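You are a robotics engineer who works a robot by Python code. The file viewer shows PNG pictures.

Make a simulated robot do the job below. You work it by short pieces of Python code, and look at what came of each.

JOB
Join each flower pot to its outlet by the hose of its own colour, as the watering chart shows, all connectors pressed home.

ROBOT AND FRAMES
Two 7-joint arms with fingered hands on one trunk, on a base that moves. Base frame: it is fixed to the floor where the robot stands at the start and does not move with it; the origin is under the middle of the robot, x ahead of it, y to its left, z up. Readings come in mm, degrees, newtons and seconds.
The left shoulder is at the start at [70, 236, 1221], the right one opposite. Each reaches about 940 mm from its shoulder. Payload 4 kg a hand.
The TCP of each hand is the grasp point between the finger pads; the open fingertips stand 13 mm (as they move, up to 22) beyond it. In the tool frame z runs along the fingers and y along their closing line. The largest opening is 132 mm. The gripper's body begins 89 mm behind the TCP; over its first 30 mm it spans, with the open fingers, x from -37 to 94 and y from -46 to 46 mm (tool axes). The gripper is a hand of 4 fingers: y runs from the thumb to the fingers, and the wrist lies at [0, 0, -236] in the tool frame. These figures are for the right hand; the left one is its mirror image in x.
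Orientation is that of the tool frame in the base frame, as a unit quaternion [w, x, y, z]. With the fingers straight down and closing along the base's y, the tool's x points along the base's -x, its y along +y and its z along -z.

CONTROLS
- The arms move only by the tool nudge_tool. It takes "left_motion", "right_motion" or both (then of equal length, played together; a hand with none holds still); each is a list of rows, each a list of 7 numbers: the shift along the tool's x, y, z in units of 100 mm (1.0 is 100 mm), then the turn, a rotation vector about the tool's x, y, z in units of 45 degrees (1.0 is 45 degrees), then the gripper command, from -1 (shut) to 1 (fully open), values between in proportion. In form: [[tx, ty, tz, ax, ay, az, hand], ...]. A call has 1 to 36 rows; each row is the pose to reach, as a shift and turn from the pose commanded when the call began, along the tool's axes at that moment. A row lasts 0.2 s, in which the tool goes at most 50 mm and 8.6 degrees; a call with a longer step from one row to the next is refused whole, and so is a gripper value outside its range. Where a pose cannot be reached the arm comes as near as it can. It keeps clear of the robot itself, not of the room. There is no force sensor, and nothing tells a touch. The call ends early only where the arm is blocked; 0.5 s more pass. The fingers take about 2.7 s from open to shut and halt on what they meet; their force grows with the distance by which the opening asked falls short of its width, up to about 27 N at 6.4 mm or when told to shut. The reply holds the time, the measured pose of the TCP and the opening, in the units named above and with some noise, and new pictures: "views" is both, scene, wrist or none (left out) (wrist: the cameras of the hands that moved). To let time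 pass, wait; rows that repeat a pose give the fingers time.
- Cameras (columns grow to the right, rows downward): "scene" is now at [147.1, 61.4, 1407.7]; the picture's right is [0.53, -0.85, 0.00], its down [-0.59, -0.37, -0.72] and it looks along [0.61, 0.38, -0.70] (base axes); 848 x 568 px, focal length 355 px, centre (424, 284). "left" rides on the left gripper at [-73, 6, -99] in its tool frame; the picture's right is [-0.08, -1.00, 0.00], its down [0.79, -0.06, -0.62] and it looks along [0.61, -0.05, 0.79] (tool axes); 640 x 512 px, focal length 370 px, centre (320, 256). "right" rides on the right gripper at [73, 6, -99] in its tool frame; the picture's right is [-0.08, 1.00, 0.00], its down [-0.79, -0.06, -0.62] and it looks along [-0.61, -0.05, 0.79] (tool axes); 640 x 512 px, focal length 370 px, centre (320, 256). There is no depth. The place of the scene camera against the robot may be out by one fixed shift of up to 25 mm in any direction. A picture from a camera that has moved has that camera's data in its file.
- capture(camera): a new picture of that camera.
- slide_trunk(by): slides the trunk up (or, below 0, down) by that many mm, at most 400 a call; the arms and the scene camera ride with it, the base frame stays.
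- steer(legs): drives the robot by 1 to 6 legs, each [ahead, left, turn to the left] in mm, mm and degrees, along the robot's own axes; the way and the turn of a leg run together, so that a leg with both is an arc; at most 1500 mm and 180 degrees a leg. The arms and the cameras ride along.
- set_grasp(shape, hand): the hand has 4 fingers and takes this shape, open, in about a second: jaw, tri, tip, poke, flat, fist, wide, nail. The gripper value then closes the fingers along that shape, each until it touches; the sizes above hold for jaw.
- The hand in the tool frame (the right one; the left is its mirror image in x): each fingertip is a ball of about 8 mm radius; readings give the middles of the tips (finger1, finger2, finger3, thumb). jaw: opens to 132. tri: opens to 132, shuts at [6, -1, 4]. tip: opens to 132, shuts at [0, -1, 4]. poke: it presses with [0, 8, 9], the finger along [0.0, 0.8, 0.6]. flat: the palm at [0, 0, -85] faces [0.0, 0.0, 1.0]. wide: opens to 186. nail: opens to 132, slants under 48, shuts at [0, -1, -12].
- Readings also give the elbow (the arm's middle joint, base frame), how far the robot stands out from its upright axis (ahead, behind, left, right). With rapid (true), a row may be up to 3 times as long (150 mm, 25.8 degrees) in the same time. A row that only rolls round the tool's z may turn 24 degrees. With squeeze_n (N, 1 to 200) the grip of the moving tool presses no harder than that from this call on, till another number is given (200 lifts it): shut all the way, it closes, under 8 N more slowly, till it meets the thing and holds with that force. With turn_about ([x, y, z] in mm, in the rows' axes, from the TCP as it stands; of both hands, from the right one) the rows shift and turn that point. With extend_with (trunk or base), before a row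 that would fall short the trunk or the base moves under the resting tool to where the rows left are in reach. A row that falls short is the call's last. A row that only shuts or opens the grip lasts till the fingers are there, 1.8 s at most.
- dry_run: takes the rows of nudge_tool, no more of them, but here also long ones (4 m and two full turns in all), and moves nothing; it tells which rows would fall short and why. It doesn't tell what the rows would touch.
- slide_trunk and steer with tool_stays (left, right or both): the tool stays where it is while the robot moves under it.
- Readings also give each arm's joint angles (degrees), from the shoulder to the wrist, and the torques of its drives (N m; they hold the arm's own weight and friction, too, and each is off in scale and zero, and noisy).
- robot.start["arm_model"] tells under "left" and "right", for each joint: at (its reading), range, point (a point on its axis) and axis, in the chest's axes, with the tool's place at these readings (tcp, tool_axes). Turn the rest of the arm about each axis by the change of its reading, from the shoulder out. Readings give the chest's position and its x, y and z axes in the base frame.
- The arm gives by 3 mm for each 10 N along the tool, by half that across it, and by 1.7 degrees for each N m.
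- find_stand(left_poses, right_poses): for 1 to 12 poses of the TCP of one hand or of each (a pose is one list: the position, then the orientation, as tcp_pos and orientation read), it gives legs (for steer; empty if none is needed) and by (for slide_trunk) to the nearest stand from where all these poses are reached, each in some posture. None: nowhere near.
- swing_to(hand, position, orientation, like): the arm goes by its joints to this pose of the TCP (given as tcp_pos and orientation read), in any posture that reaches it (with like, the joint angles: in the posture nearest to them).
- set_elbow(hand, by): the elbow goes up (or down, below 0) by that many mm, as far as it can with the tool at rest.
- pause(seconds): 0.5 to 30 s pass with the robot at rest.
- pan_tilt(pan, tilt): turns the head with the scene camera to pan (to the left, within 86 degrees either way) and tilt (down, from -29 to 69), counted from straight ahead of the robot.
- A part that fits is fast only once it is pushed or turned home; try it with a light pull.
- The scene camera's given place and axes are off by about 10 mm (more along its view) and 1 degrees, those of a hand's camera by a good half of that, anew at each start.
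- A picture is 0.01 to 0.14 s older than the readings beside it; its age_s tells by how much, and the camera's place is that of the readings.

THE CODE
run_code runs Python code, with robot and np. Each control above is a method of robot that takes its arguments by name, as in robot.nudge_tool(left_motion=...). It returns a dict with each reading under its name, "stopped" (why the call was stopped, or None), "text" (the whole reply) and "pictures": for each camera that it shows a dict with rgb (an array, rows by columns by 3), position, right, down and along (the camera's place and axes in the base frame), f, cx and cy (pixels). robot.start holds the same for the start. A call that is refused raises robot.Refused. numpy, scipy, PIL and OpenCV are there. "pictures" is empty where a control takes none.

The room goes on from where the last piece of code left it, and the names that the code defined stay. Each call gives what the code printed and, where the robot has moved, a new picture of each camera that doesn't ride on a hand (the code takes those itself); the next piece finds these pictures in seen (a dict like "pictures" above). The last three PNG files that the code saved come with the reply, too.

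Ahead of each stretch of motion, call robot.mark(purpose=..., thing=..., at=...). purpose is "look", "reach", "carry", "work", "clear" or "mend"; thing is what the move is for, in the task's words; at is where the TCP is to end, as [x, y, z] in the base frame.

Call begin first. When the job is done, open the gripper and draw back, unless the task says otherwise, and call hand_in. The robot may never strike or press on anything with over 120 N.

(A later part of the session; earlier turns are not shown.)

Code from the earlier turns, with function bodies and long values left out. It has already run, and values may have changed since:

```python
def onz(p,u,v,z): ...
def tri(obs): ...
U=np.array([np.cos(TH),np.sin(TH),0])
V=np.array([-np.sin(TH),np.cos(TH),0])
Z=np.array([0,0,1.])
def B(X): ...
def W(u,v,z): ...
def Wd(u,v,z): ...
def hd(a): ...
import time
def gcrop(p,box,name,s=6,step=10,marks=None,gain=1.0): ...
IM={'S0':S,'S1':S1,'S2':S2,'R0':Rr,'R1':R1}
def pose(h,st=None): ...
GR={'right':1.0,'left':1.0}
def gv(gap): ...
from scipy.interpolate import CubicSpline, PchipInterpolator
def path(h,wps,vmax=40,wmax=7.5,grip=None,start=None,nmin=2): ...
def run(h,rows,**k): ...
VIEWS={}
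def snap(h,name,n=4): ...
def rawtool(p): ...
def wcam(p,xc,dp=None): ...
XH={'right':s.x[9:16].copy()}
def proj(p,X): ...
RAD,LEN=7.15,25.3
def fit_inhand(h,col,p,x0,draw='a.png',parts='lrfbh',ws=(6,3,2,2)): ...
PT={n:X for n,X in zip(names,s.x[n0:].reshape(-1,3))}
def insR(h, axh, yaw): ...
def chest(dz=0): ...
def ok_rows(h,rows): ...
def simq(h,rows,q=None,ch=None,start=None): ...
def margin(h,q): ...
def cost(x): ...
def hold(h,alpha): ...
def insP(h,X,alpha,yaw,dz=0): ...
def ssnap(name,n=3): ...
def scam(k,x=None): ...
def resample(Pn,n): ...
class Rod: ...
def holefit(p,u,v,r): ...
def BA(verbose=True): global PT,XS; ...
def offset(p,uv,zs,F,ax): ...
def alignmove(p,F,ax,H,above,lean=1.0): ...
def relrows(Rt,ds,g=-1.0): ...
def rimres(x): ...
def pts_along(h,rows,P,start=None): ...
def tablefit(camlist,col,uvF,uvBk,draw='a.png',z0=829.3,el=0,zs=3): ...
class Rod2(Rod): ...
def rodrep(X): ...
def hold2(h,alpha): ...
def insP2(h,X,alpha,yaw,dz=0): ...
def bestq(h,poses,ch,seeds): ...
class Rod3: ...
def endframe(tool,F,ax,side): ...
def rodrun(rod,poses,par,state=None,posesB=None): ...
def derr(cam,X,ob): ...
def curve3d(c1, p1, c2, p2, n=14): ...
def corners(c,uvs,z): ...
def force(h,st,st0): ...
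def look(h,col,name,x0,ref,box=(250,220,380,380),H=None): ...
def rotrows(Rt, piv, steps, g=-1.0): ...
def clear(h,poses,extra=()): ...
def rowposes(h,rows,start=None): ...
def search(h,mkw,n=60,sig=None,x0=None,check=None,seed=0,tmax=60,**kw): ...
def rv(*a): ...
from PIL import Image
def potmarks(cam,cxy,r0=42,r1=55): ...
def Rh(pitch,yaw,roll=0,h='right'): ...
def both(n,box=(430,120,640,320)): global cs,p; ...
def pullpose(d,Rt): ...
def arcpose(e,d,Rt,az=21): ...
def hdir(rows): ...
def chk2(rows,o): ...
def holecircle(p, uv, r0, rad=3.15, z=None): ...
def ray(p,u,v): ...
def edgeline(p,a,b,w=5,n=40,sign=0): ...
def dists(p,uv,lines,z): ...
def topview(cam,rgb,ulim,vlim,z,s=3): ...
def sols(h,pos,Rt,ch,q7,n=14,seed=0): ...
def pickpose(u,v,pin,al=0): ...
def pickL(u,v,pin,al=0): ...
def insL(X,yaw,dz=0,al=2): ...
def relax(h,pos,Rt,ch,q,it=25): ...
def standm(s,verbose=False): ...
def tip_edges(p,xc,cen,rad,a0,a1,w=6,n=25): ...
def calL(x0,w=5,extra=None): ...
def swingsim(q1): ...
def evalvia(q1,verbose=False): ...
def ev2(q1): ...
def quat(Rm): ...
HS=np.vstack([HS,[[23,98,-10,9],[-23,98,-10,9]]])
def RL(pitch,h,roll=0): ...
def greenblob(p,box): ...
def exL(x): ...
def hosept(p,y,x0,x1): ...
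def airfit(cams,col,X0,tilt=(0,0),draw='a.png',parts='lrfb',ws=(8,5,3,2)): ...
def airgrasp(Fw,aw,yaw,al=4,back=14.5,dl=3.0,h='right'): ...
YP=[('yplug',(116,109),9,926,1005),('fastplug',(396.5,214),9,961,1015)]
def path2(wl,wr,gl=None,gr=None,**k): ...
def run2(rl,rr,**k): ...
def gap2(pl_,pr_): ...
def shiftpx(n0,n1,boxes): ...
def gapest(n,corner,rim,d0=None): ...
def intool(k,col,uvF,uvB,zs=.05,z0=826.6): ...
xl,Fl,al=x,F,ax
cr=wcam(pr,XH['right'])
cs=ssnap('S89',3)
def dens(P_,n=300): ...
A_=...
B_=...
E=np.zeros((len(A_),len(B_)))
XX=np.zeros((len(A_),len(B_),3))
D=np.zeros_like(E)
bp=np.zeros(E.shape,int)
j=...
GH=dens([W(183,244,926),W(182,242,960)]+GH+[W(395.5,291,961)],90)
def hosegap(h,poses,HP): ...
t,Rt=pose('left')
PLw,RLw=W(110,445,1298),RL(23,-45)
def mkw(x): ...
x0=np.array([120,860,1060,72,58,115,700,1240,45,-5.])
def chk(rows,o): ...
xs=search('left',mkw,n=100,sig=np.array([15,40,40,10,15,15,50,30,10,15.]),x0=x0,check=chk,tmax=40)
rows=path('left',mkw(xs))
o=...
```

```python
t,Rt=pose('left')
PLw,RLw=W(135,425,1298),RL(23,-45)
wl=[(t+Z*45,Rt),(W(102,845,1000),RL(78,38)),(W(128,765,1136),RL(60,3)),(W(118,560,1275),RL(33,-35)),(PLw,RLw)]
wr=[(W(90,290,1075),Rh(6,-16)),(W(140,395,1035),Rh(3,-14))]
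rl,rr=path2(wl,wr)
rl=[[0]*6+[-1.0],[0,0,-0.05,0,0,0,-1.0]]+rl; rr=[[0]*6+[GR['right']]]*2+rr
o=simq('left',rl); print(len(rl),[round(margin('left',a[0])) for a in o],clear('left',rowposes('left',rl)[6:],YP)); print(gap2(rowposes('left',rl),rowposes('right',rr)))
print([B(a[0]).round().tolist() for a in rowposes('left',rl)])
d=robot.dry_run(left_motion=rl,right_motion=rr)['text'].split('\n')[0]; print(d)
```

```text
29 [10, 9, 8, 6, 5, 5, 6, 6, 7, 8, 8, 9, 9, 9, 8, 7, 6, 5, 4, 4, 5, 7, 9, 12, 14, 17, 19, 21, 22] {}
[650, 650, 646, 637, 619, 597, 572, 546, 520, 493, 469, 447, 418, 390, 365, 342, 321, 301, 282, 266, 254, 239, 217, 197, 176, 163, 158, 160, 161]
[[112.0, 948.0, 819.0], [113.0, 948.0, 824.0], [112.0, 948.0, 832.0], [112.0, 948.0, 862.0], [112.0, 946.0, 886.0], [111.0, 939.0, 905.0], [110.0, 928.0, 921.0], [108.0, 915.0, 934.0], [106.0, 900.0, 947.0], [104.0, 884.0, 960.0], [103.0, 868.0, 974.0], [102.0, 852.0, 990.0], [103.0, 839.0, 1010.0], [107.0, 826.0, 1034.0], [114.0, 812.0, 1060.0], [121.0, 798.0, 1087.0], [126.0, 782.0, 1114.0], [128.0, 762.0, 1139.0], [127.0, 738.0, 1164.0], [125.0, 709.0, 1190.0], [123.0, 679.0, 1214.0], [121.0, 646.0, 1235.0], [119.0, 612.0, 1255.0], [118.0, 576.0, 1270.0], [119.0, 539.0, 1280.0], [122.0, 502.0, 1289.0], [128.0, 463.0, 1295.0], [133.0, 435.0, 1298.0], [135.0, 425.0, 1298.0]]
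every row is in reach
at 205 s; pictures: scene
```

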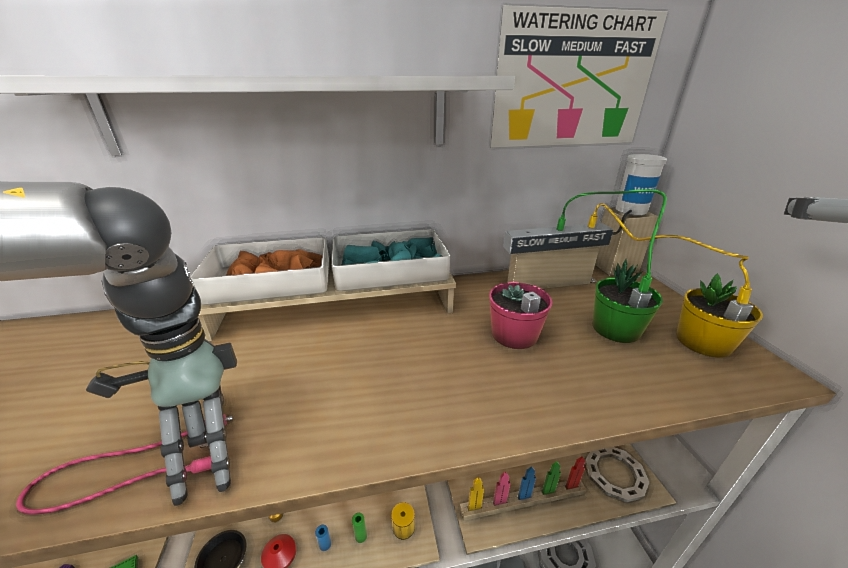

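```python
def softend(rows,w=4):
    A=np.array(rows); n=len(A); idx=np.array([np.mean(np.clip(np.arange(i-w+1,i+1)+(w-1)/2,None,n-1)) for i in range(n+w//2)]); idx=np.clip(idx,0,n-1); idx[-1]=n-1
    return [[float(np.interp(i,np.arange(n),A[:,k])) for k in range(7)] for i in idx]
rl2,rr2=softend(rl,5),softend(rr,5)
print([B(a[0]).round().tolist() for a in rowposes('left',rl2)][-9:],rl2[:2],len(rl2))
d=robot.dry_run(left_motion=rl2,right_motion=rr2)['text'].split('\n')[0]; print(d)
if d.startswith('every'):
    robot.mark(purpose='carry',thing='pink hose: lift it so that its other connector hangs before the right hand',at=[float(v) for v in PLw])
    run2(rl2,rr2,squeeze_n=17)
    pl=snap('left','L90',1); pl['tool']=rawtool(pl); pr=snap('right','R90',1); pr['tool']=rawtool(pr)
    im=Image.new('RGB',(1280,512)); im.paste(Image.fromarray(pl['rgb']),(0,0)); im.paste(Image.fromarray(pr['rgb']),(640,0)); im.save('a.png')
```

```text
[[119.0, 612.0, 1255.0], [118.0, 576.0, 1270.0], [119.0, 539.0, 1280.0], [122.0, 502.0, 1289.0], [128.0, 463.0, 1295.0], [132.0, 441.0, 1297.0], [134.0, 431.0, 1298.0], [135.0, 427.0, 1298.0], [135.0, 425.0, 1298.0]] [[0.0, 0.0, 0.0, 0.0, 0.0, 0.0, -1.0], [0.0, 0.0, -0.05, 0.0, 0.0, 0.0, -1.0]] 31
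every row is in reach
t 211.9 stopped None tcp [ 132.7  421.7 1297.6] z [0.659, -0.648, -0.382] gap 7.7 
 q [148.8, 1.7, -103.2, 68.2, -49.9, 9.8, -123.4] elbow [-144.9  887.6 1317.3] chest [-442.6  744.3 1023.9] 
 tips [[-22.4, 77.5, 4.6], [0.3, 9.5, -10.4], [22.5, 76.9, 3.4], [-0.1, -15.3, -12.1]] 
 tau [16.04, 7.63, 3.69, -7.32, 0.88, -0.59, 0.0]
t 211.9 stopped None tcp [ 142.1  392.4 1034. ] z [0.968, -0.245, -0.057] gap 35.9 
 q [119.7, 53.0, -108.8, 129.8, -43.3, -64.9, -128.0] elbow [-302.1  197.6 1132.7] chest [-442.6  744.3 1023.9] 
 tips [[23.0, 102.8, -11.1], [-0.2, 26.1, -10.4], [-23.1, 101.7, -12.3], [-0.1, -28.8, -13.5]] 
 tau [15.11, -3.19, 9.54, -3.75, 0.79, -0.61, -0.09]
at 212 s; pictures: scene, a.png
```

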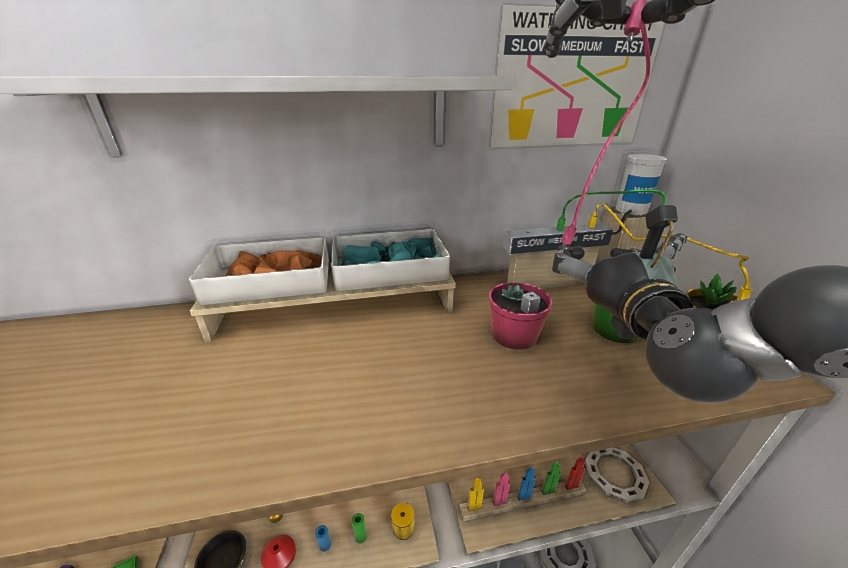

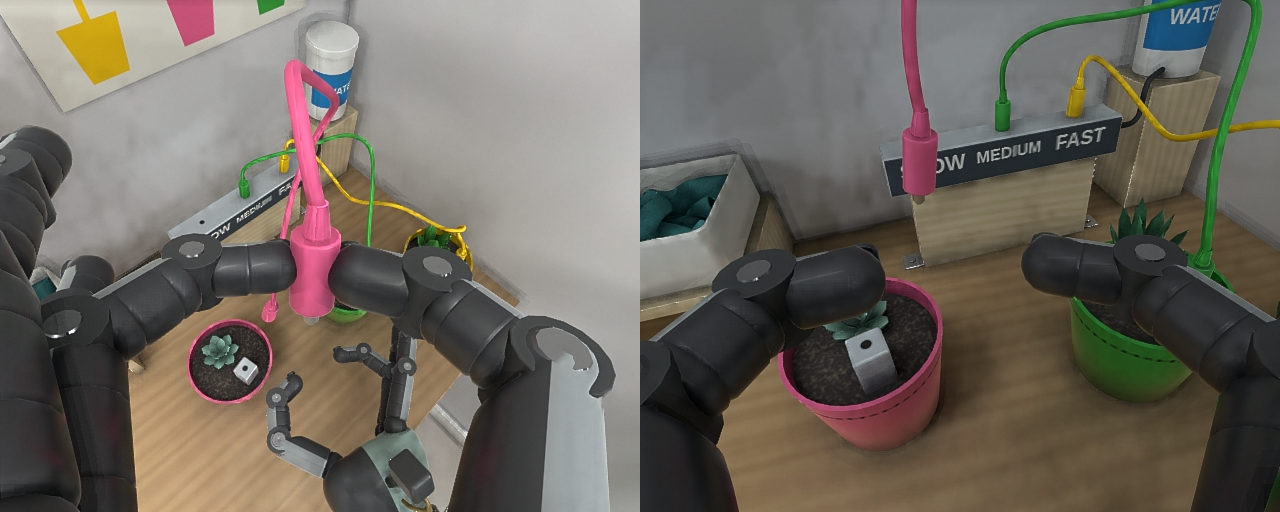

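```python
def pinkblob(p,box):
    a=p['rgb'].astype(float)[box[1]:box[3],box[0]:box[2]]; k=np.clip(a[...,0]-a[...,1]-35,0,None); yy,xx=np.mgrid[box[1]:box[3],box[0]:box[2]]+.5; return round((k*xx).sum()/k.sum(),2),round((k*yy).sum()/k.sum(),2)
for i in range(6):
    r=robot.capture(camera='right'); print(r['t'],pinkblob(r['pictures']['right'],(220,130,340,215))); time.sleep(.25)
pl=snap('left','L91',1); pl['tool']=rawtool(pl); pr=snap('right','R91',1); pr['tool']=rawtool(pr)
im=Image.new('RGB',(1280,512)); im.paste(Image.fromarray(pl['rgb']),(0,0)); im.paste(Image.fromarray(pr['rgb']),(640,0)); im.save('b.png')
xl,Fl,al=fit_inhand('left','p',pl,xl,ws=(8,5,3,2))
```

```text
Traceback (most recent call last):
  File "code208", line 4, in <module>
    r=robot.capture(camera='right'); print(r['t'],pinkblob(r['pictures']['right'],(220,130,340,215))); time.sleep(.25)
                                           ~^^^^^
KeyError: 't'
at 214 s; pictures: none, as the robot has not moved
```

```python
for i in range(6):
    r=robot.capture(camera='right'); print(pinkblob(r['pictures']['right'],(220,130,340,215))); time.sleep(.25)
pl=snap('left','L91',1); pl['tool']=rawtool(pl); pr=snap('right','R91',1); pr['tool']=rawtool(pr)
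im=Image.new('RGB',(1280,512)); im.paste(Image.fromarray(pl['rgb']),(0,0)); im.paste(Image.fromarray(pr['rgb']),(640,0)); im.save('b.png')
xl,Fl,al=fit_inhand('left','p',pl,xl,ws=(8,5,3,2))
```

```text
(np.float64(265.0), np.float64(163.08))
(np.float64(265.08), np.float64(163.09))
(np.float64(265.04), np.float64(163.09))
(np.float64(265.03), np.float64(163.07))
(np.float64(265.01), np.float64(163.09))
(np.float64(265.05), np.float64(163.09))
in hand: F,alpha,beta [13.18, -2.22, -11.02, -0.24, -1.31] sd [0.32, 0.05, 0.21, 1.06, 0.15] rms 0.27 | pinch 13.2 behind face, axis offset [-0.01, -0.42, 1.03] pin tip [23.17, -2.45, -11.07]
at 214 s; pictures: b.png, a.png
```

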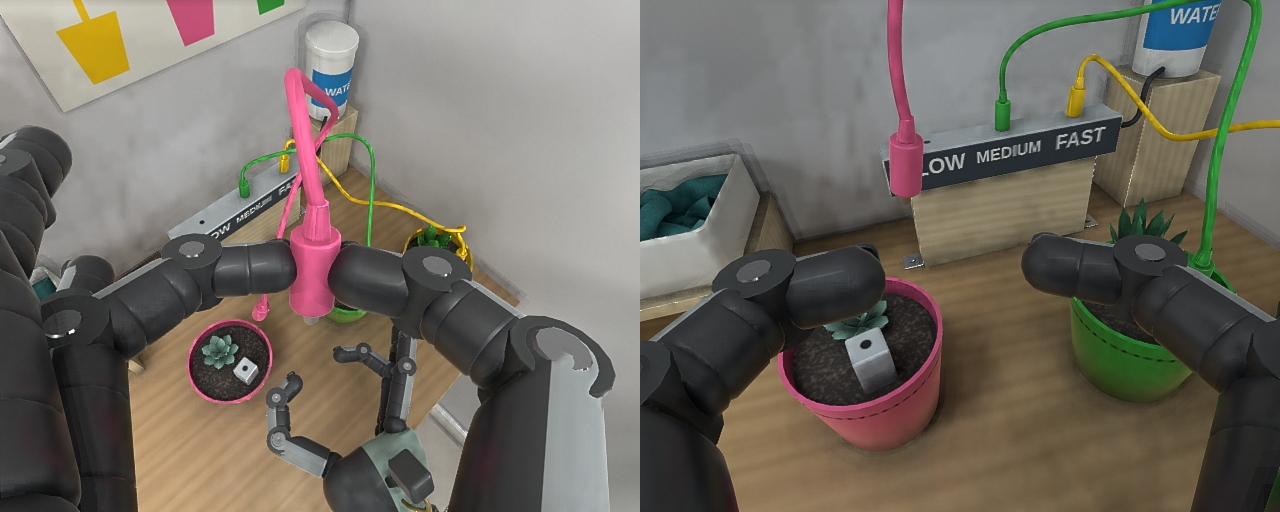

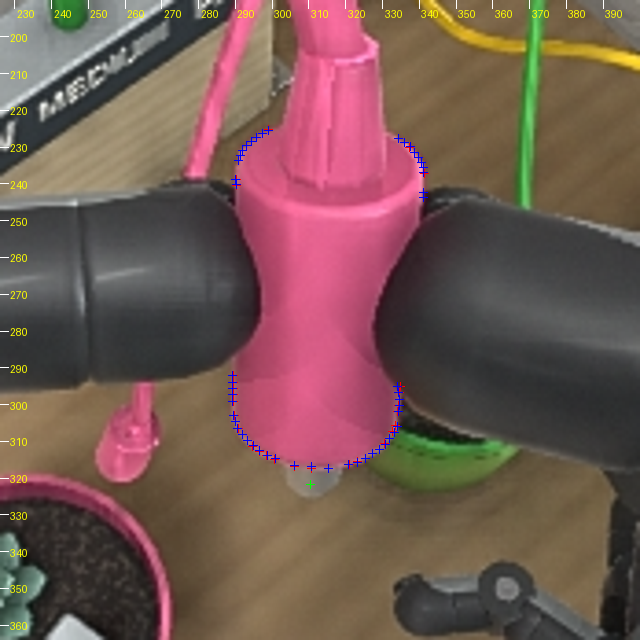

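```python
cr=wcam(pr,XH['right']); cr['rgb']=pr['rgb']; cl=wcam(pl,XH['left']); cl['rgb']=pl['rgb']; cs=ssnap('S91',3); cs['rgb']=IM['S91']['rgb']
X,e=tri([(cr,266,190),(cl,258,314)]); print(B(X),e)
Fw,aw=airfit([cr],'p',X,draw='b.png')
Fw2,aw2=airfit([cr,cl],'p',Fw,tilt=(0,0),draw='a.png')
print(B(Fw),B(Fw2),[aw@U,aw@V],[aw2@U,aw2@V])
```

```text
[ 219.9  399.6 1012.3] [0.47385799090735864, 0.4738579909073935]
face [214.6, 399.9, 1017.0, 16.6, 8.2] sd [0.58, 0.07, 0.42, 1.24, 0.33] rms 0.18
face [217.7, 399.8, 1014.6, 9.5, 8.8] sd [0.16, 0.1, 0.09, 0.6, 0.4] rms 0.33
[ 214.6  399.9 1017. ] [ 217.7  399.8 1014.6] [np.float64(0.283694232681445), np.float64(0.13627204040966384)] [np.float64(0.16307556072123405), np.float64(0.1501068850385912)]
at 214 s; pictures: b.png, a.png
```

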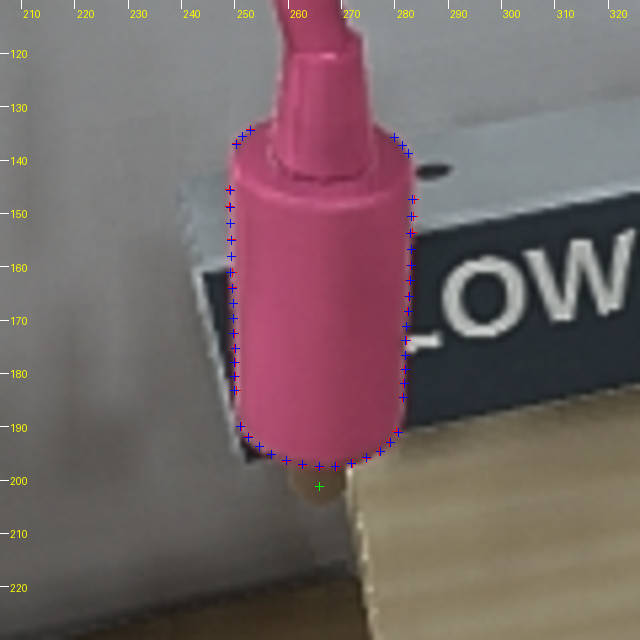

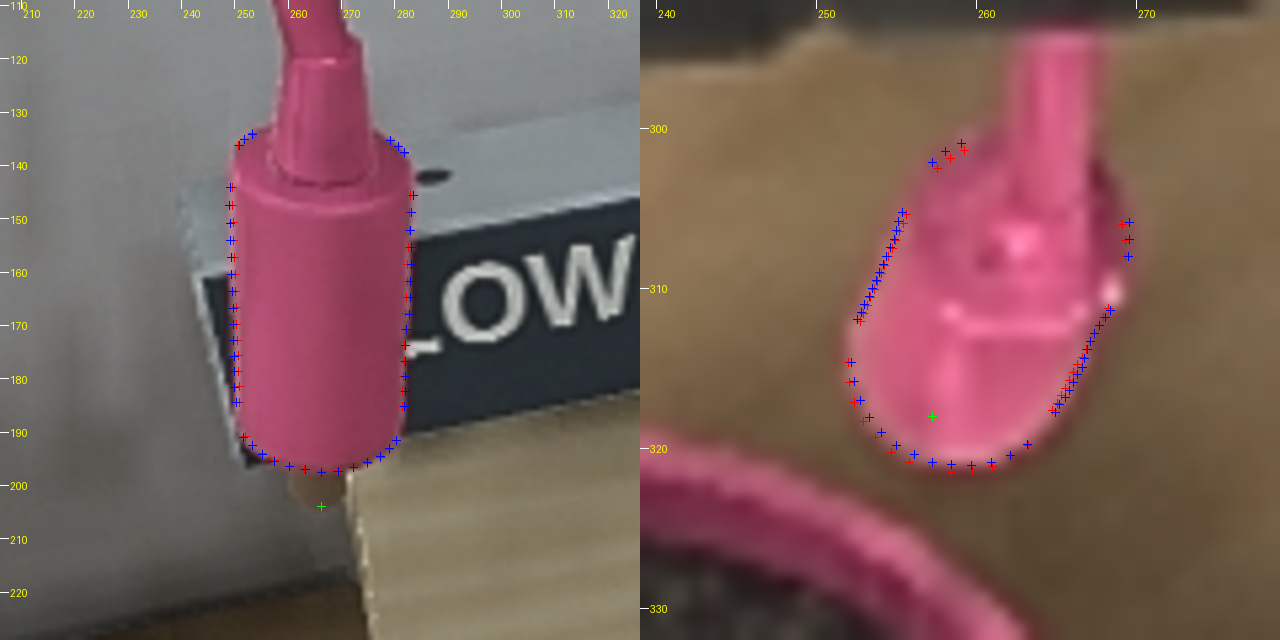

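```python
RAD0=RAD; RAD=RAD0+0.09
Fw3=W(216.8,399.8,1015.3); a3=Wd(np.tan(np.radians(12)),np.tan(np.radians(8.5)),-1); a3/=np.linalg.norm(a3)
for yaw in (-14,-20,-26):
  for al_ in (4,8):
    Pg,Rg=airgrasp(Fw3,a3,yaw,al=al_)
    rr=path('right',[(Pg-Rg[:,2]*35,Rg),(Pg,Rg)],vmax=25,wmax=5); o=simq('right',rr); P_=rowposes('right',rr)
    print(yaw,al_,B(Pg),np.round(Rg[2],2),len(rr),[round(margin('right',a[0])) for a in o],o[-1][0].round(),clear('right',P_,YP),min(hosegap('right',P_,GH)),ok_rows('right',rr)[0])
```

```text
-14 4 [ 222.1  394.  1029.7] [ 1.  -0.2  0.1] 7 [15, 16, 18, 13, 13, 15, 16] [ 120.   41. -131.  114.    9.  -68. -148.] {} 49 True
-14 8 [ 222.2  394.1 1028.9] [ 1.  -0.2  0. ] 6 [16, 17, 20, 25, 24, 24] [ 119.   43. -123.  115.   -8.  -64. -139.] {} 50 True
-20 4 [ 221.7  393.2 1029.5] [ 1.  -0.2  0.1] 7 [15, 17, 20, 23, 27, 26, 25] [ 120.   36. -122.  113.  -28.  -73. -117.] {} 53 True
-20 8 [ 221.8  393.3 1028.7] [ 1.  -0.2  0. ] 7 [16, 18, 21, 24, 28, 30, 31] [ 117.   39. -115.  113.  -36.  -69. -116.] {} 54 True
-26 4 [ 221.2  392.4 1029.3] [ 1.  -0.2  0.1] 8 [15, 17, 9, 6, 14, 18, 22, 24] [ 107.   34. -102.  108.  -60.  -79. -101.] {} 59 True
-26 8 [ 221.3  392.5 1028.4] [ 1.  -0.2 -0. ] 7 [16, 18, 1, 0, 11, 20, 24] [ 102.   36.  -93.  108.  -60.  -76. -108.] {} 60 True
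at 214 s; pictures: scene
```

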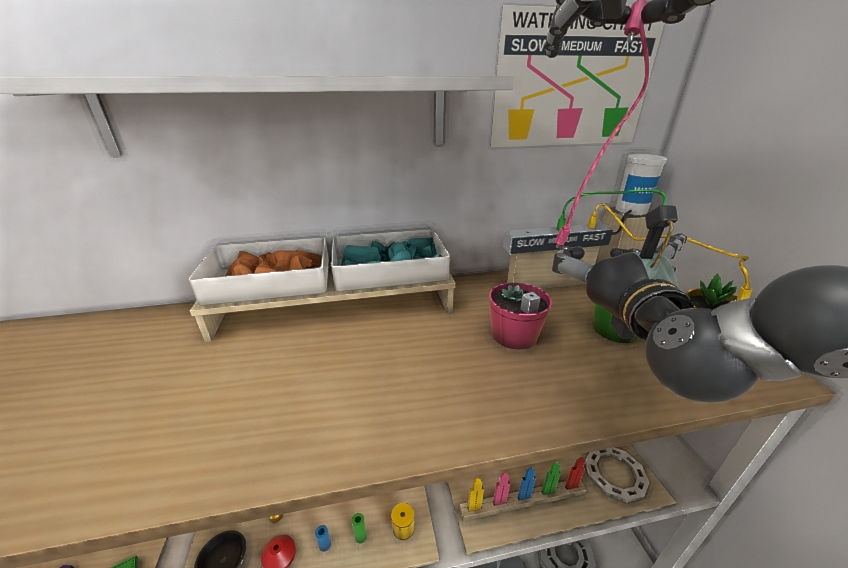

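```python
Pg,Rg=airgrasp(Fw3,a3,-18,al=5)
rr=path('right',[(Pg-Rg[:,2]*35,Rg),(Pg,Rg)],vmax=25,wmax=5); print(ok_rows('right',rr))
robot.mark(purpose='reach',thing='hanging connector of the pink hose',at=[float(v) for v in Pg])
run('right',rr)
p=snap('right','R92',1); p['tool']=rawtool(p); Image.fromarray(p['rgb']).save('b.png')
x,F,ax=fit_inhand('right','p',p,[-14,-1.5,-9,5,0],ws=(12,8,5,3,2))
```

```text
(True, 'every row is in reach')
t 215.8 stopped None tcp [ 220.7  393.3 1030.4] z [0.945, -0.32, 0.068] gap 35.9 
 q [122.5, 38.0, -126.0, 114.6, -17.8, -71.2, -123.9] elbow [-243.   248.4 1163.5] chest [-442.2  744.4 1023.9] 
 tips [[23.0, 102.8, -11.1], [-0.2, 26.1, -10.4], [-23.1, 101.7, -12.3], [-0.1, -28.8, -13.5]] 
 tau [18.1, -2.15, 9.57, -4.16, 0.85, -0.52, -0.13]
in hand: F,alpha,beta [-14.6, -1.95, -6.32, 4.59, 0.02] sd [0.31, 0.04, 0.22, 0.98, 0.18] rms 0.25 | pinch 15.0 behind face, axis offset [0.36, -0.46, 4.48] pin tip [-24.57, -1.95, -5.52]
at 216 s; pictures: scene, b.png, a.png
```

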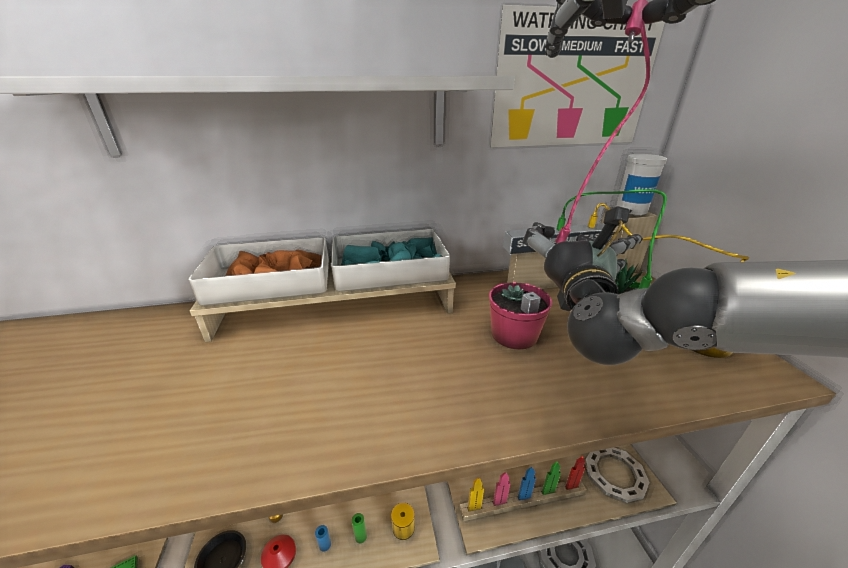

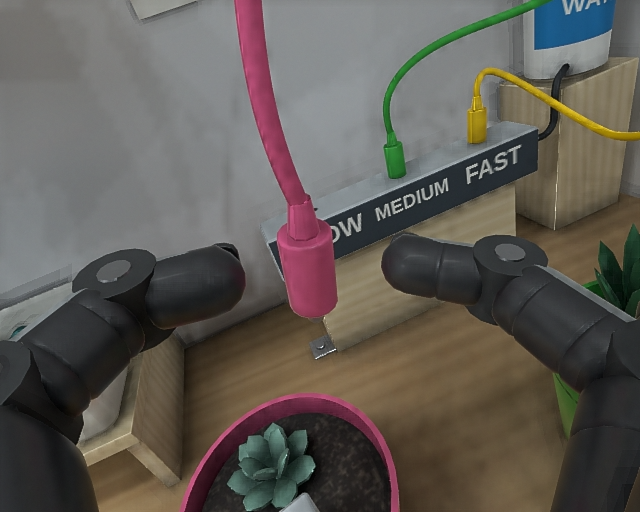

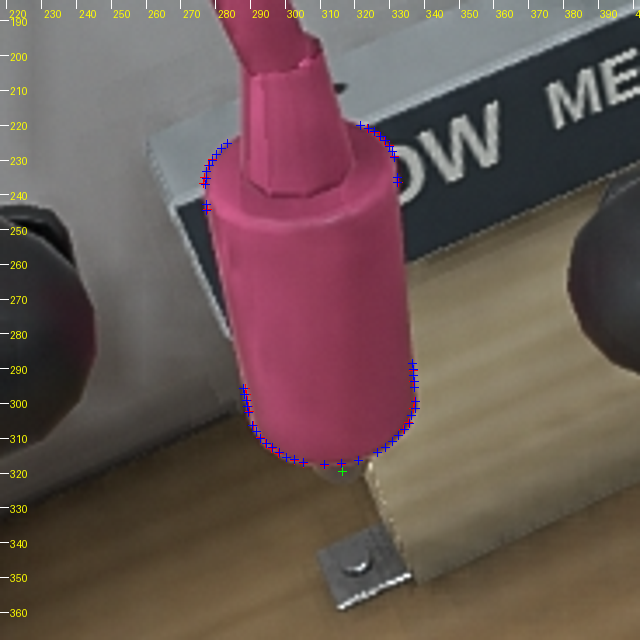

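```python
t,Rt=pose('right'); d=Rt[:,2]*1.7+Rt[:,1]*-0.3+Rt[:,0]*-0.3
rows=relrows(Rt,[d],gv(26))+relrows(Rt,[d],gv(18))+relrows(Rt,[d],-1.0)
run('right',rows,squeeze_n=17)
p=snap('right','R93',1); p['tool']=rawtool(p); Image.fromarray(p['rgb']).save('b.png')
xr,Fr,ar=fit_inhand('right','p',p,[-14,-2,-8,5,0],ws=(8,5,3,2))
```

```text
t 218.2 stopped None tcp [ 223.2  392.9 1028.5] z [0.946, -0.318, 0.067] gap 7.5 
 q [122.5, 37.7, -126.3, 114.2, -17.6, -71.0, -123.9] elbow [-239.3  249.6 1168.5] chest [-442.2  744.4 1023.9] 
 tips [[23.5, 93.2, -4.1], [0.0, 10.7, -11.2], [-23.3, 91.4, -2.4], [0.0, -15.6, -12.9]] 
 tau [18.9, -1.63, 9.56, -4.08, 0.91, -0.6, -0.11]
in hand: F,alpha,beta [-15.2, -2.07, -7.92, 3.99, -0.79] sd [0.31, 0.04, 0.21, 0.98, 0.16] rms 0.24 | pinch 15.5 behind face, axis offset [0.21, -0.36, 3.01] pin tip [-25.17, -2.21, -7.22]
at 218 s; pictures: scene, b.png, a.png
```

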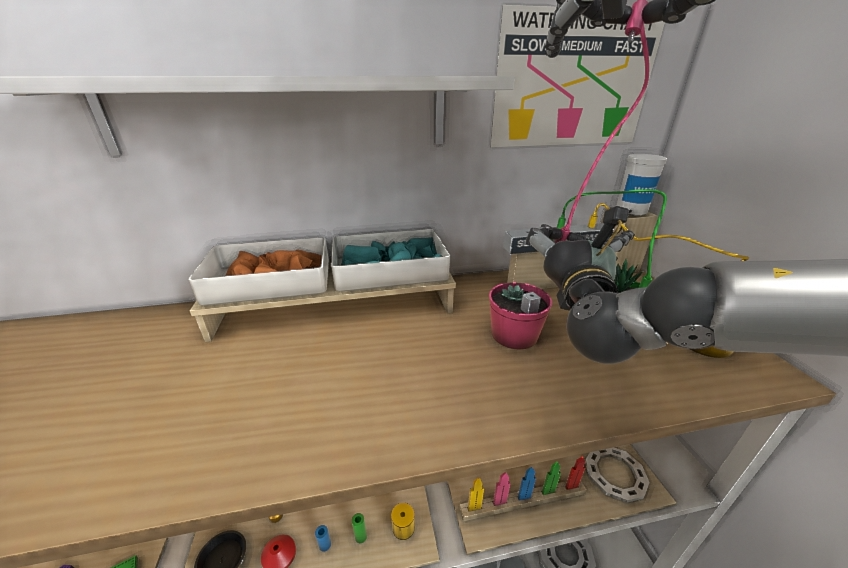

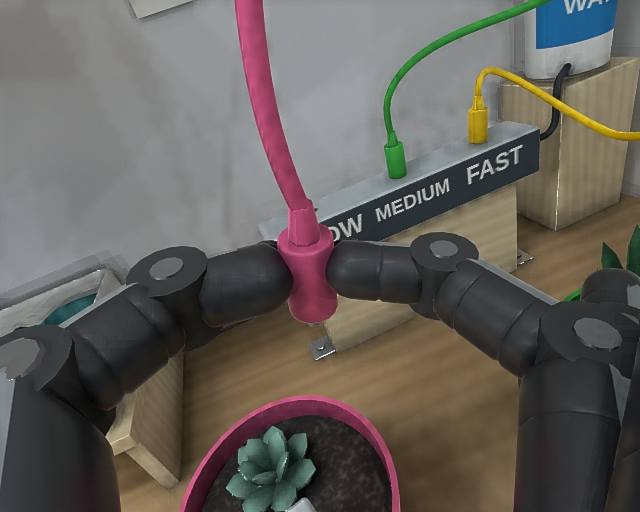

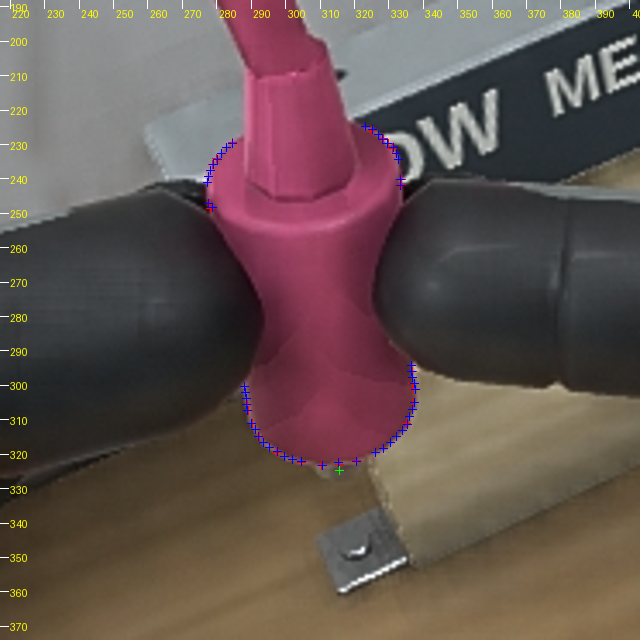

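```python
for k,uv in [('R90',(286.5,142.5)),('R91',(286.5,142.5)),('R89',(33.5,185))]:
    q_=VIEWS[k]; c=wcam(q_,XH['right'])
    try:
        u_,v_,a_=holefit(q_,*uv,6); print(k,u_,v_,B(onz(c,u_,v_,961.3)))
    except Exception as e: print(k,e)
Hs=W(395.5,365.6,961.3)
YP2=YP+[('medplug',(395.5,291),9,961,1000),('gplug',(183,244),9,926,965)]
for hdg in (-35,-38,-41):
    Ri=insR('right',hold('right',3.5),hdg); Ph=Hs+Z*18-Ri@Fr
    t,Rt=pose('right')
    wr=[(Ph-hd(hdg)*35+Z*25,Ri),(Ph,Ri)]; wl=[(W(168,415,1182),RL(8,-38))]
    rl,rr=path2(wl,wr,vmax=32); o=simq('right',rr); ol=simq('left',rl); PR_=rowposes('right',rr); PL_=rowposes('left',rl)
    print(hdg,len(rr),[round(margin('right',a[0])) for a in o],o[-1][0].round(),[round(margin('left',a[0])) for a in ol],clear('right',PR_,YP2),clear('left',PL_,YP2),hosegap('right',PR_,GH),gap2(PL_,PR_))
    print([round(np.linalg.norm((a[0]-a[1][:,0]*20)-(b[0]+b[1][:,0]*20))) for a,b in zip(PL_,PR_)],robot.dry_run(left_motion=rl,right_motion=rr)['text'].split('\n')[0])
```

```text
R90 285.7584480031993 140.27521676694602 [395.6 365.6 961.3]
R91 287.06188030494155 142.17755504073094 [390.6 365.3 961.3]
R89 33.51127311910088 185.50526488079004 [392.5 365.  961.3]
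-35 9 [23, 29, 35, 38, 41, 39, 34, 33, 33] [ 102.   10. -111.   55.  -32.  -56. -135.] [22, 23, 24, 25, 26, 28, 28, 27, 27] {'manif': (12, 8), 'medplug': (20, 8)} {} [52, 55, 64, 77, 76, 55, 32, 19, 16] [170, 149, 126, 108, 98, 97, 96, 95, 95]
[279, 274, 271, 271, 274, 281, 292, 301, 304] every row is in reach
-38 9 [23, 30, 37, 41, 43, 37, 32, 31, 31] [ 101.    8. -108.   51.  -34.  -58. -136.] [22, 23, 24, 25, 26, 28, 28, 27, 27] {'manif': (15, 8), 'medplug': (24, 8)} {} [52, 55, 65, 77, 79, 59, 36, 23, 20] [170, 149, 126, 107, 97, 97, 96, 95, 95]
[279, 274, 271, 271, 274, 282, 292, 301, 304] every row is in reach
-41 9 [24, 31, 39, 44, 41, 35, 30, 29, 28] [  99.    5. -106.   47.  -35.  -60. -137.] [22, 23, 24, 25, 26, 28, 28, 27, 27] {'manif': (18, 8)} {} [52, 55, 65, 78, 82, 62, 40, 27, 24] [169, 149, 125, 106, 96, 97, 97, 96, 96]
[279, 274, 271, 271, 275, 282, 293, 300, 303] every row is in reach
at 218 s; pictures: scene
```

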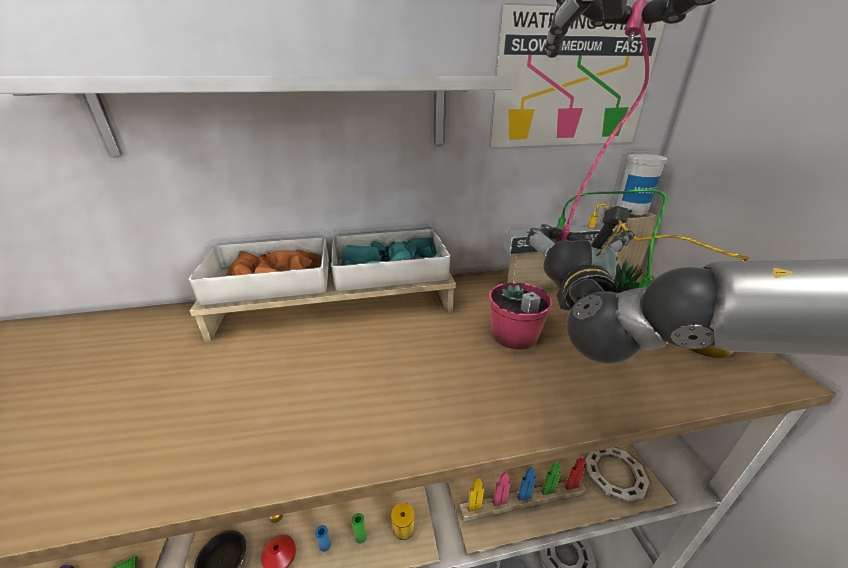

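```python
hdg=-39; Ri=insR('right',hold('right',3.5),hdg); Ph=Hs+Z*17-Ri@Fr
wr=[(Ph-hd(hdg)*35+Z*25,Ri),(Ph,Ri)]; wl=[(W(172,412,1180),RL(8,-38))]
rl,rr=path2(wl,wr,vmax=30)
robot.mark(purpose='carry',thing='pink hose connector to the SLOW outlet',at=[float(v) for v in Ph])
run2(rl,rr)
p=snap('right','R94',1); p['tool']=rawtool(p); Image.fromarray(p['rgb']).save('c.png')
p,xr,Fr,ar=look('right','p','R94',xr,'R94',H=Hs)
```

```text
t 221.1 stopped None tcp [ 171.4  414.3 1180.3] z [0.781, -0.61, -0.137] gap 6.8 
 q [139.2, 3.8, -109.2, 90.0, -42.2, -27.8, -111.1] elbow [ -94.3  890.  1278.5] chest [-441.   744.1 1024.2] 
 tips [[-22.4, 77.5, 4.6], [0.3, 9.5, -10.4], [22.5, 76.9, 3.4], [-0.1, -15.3, -12.1]] 
 tau [18.11, 7.22, 5.75, -6.79, 0.52, -0.69, -0.02]
t 221.1 stopped None tcp [401.9 358.3 992.1] z [0.774, -0.631, -0.063] gap 7.0 
 q [100.5, 7.2, -107.6, 50.8, -36.0, -58.9, -134.9] elbow [-110.5  401.4 1078.9] chest [-441.   744.1 1024.2] 
 tips [[22.9, 79.9, 3.7], [0.0, 10.7, -11.2], [-23.2, 78.1, 3.4], [0.0, -15.6, -12.9]] 
 tau [25.8, 1.06, 6.48, -3.7, 1.19, -0.57, -0.15]
in hand: F,alpha,beta [-15.14, -2.1, -7.59, 4.89, -0.77] sd [0.28, 0.04, 0.19, 0.85, 0.15] rms 0.19 | pinch 15.5 behind face, axis offset [0.27, -0.39, 3.09] pin tip [-25.1, -2.23, -6.74]
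force fwd 0.0 left 0.0 up 0.0 | lean fwd 1.3 left 0.8 | face above top 16.3, fwd 1.6 left 0.5
at 221 s; pictures: scene, c.png, b.png, a.png
```

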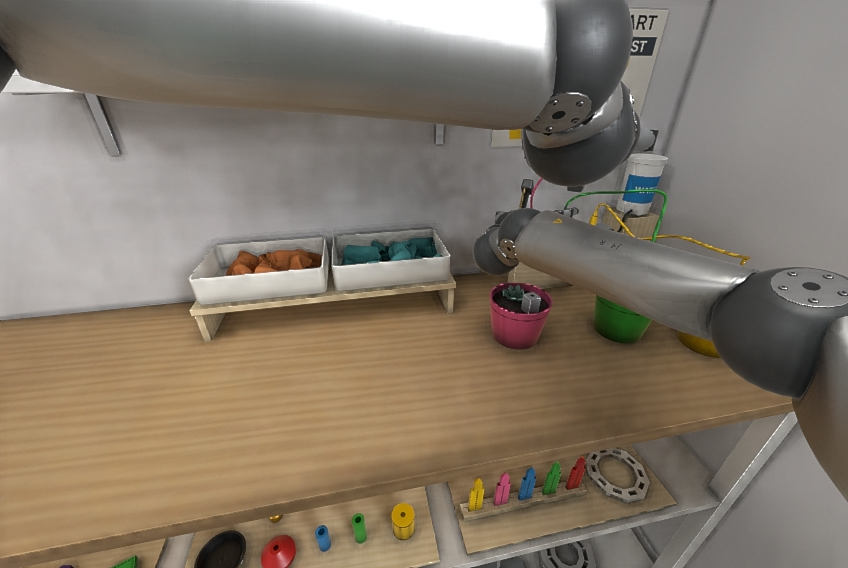

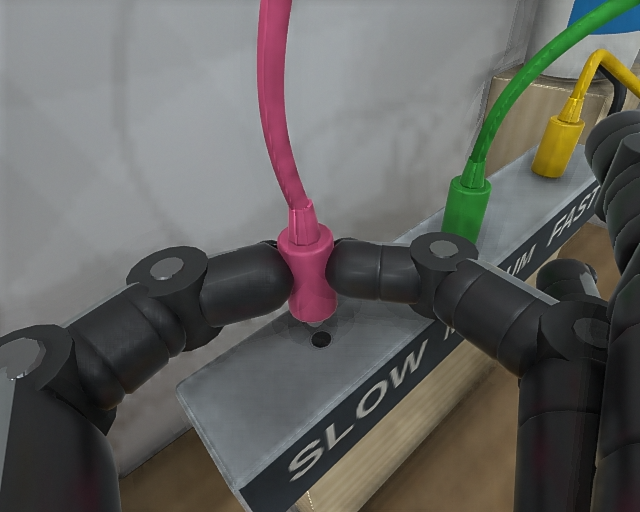

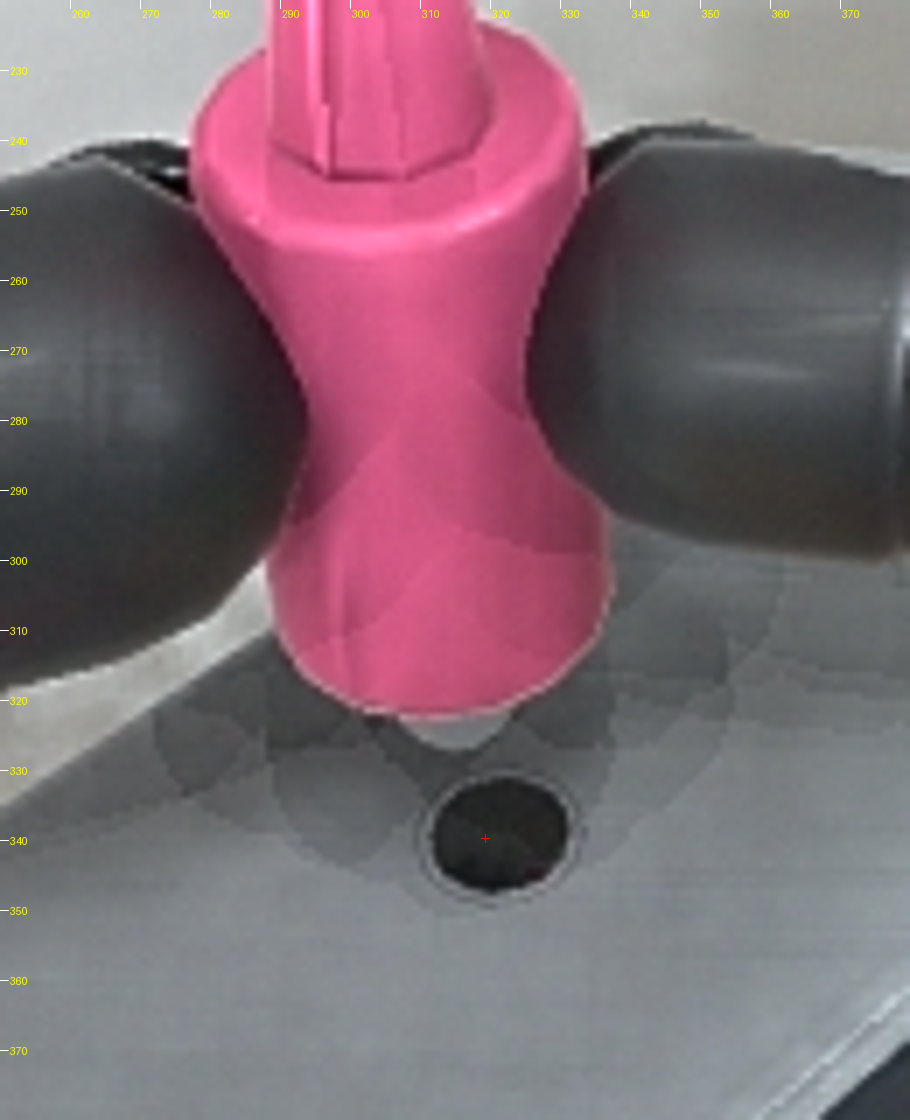

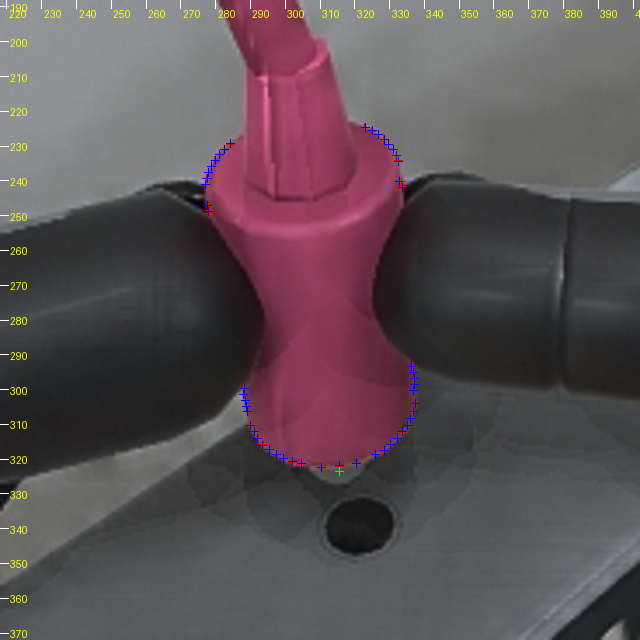

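```python
C,Cf,r_=holecircle(p,(321.3,339.2),9,rad=3.28,z=961.3)
uv=proj(wcam(p,XH['right']),C)
offset(p,uv,961.3,Fr,ar)
RAD=RAD0
xr,Fr,ar=fit_inhand('right','p',p,xr,ws=(8,5,3,2))
Hs2,tip=offset(p,uv,961.3,Fr,ar)
print('green case for comparison'); q_=VIEWS['R63']
print(B(q_['tool'][0])); gcrop(q_,(260,300,380,420),'b.png',7)
```

```text
n 42 rms 0.07 radius at z 3.269 [395.2 365.  961.3] | free depth [395.4 364.8 961. ]
hole [395.2 365.  961.3] | hole-tip fwd -1.61 left -1.31 down 6.28 | pin lean fwd 1.3 left 0.8 deg
in hand: F,alpha,beta [-14.33, -2.02, -8.36, 5.96, -0.89] sd [0.28, 0.04, 0.2, 0.8, 0.15] rms 0.22 | pinch 14.6 behind face, axis offset [0.23, -0.29, 2.12] pin tip [-24.27, -2.17, -7.32]
hole [395.2 365.  961.3] | hole-tip fwd -1.08 left -1.25 down 7.14 | pin lean fwd 2.3 left 0.9 deg
green case for comparison
[ 403.1  284.4 1008.5]
at 221 s; pictures: a.png, b.png
```

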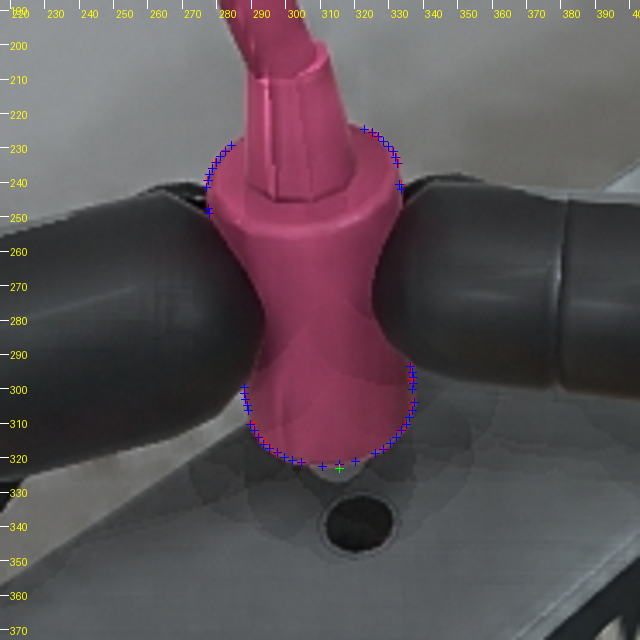

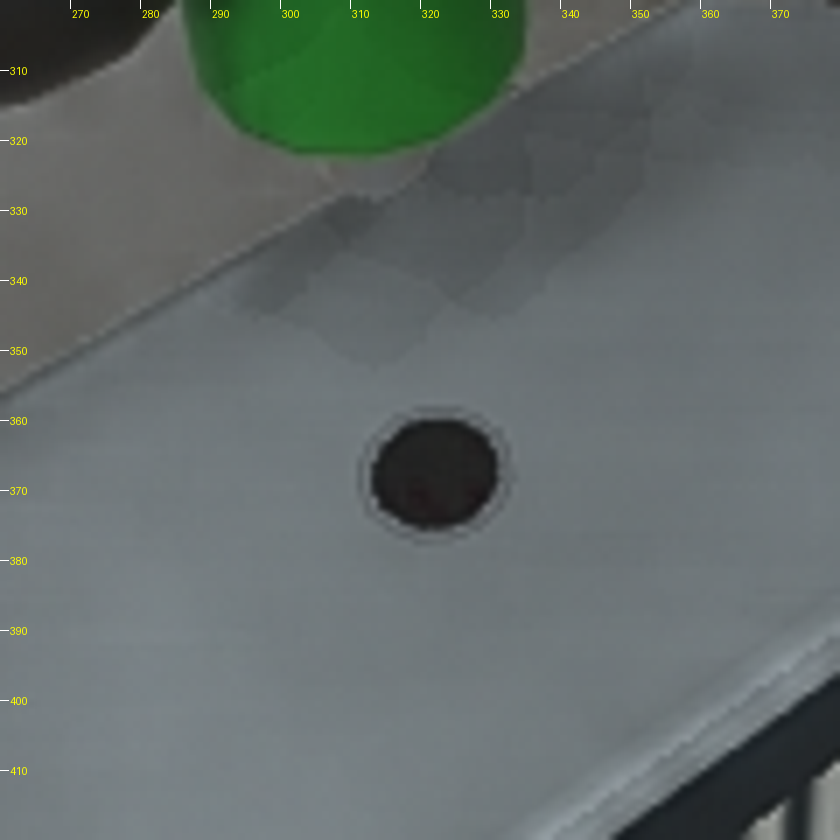

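```python
t,Rt=pose('right'); f=Rt[:,2]*[1,1,0]; f/=np.linalg.norm(f); l=np.cross(Z,f); d=-f*1.2-l*1.3
robot.mark(purpose='work',thing='pink hose connector into the SLOW outlet',at=[float(v) for v in t+d-Z*17])
run('right',relrows(Rt,[d-Z*1.5,d-Z*4.5,d-Z*8,d-Z*11.5]))
p,x,F,ax=look('right','p','R95',xr,'R94',H=Hs2)
```

```text
t 222.5 stopped None tcp [398.1 358.1 981.8] z [0.774, -0.631, -0.059] gap 6.7 
 q [100.0, 7.7, -108.2, 52.0, -35.7, -59.7, -134.0] elbow [-106.8  394.5 1073.4] chest [-441.2  744.3 1024.3] 
 tips [[22.9, 79.9, 3.7], [0.9, 9.7, -11.6], [-23.2, 78.1, 3.4], [0.0, -15.6, -12.9]] 
 tau [23.02, 1.61, 6.33, -3.52, 0.46, -0.25, -0.15]
in hand: F,alpha,beta [-14.23, -2.3, -8.22, 6.36, -1.58] sd [0.3, 0.05, 0.21, 0.82, 0.16] rms 0.28 | pinch 14.6 behind face, axis offset [0.25, -0.4, 2.16] pin tip [-24.16, -2.58, -7.11]
force fwd 1.5 left 1.6 up 3.2 | lean fwd 2.9 left 1.7 | face above top 7.6, fwd -2.1 left -0.6
at 222 s; pictures: scene, b.png, a.png
```

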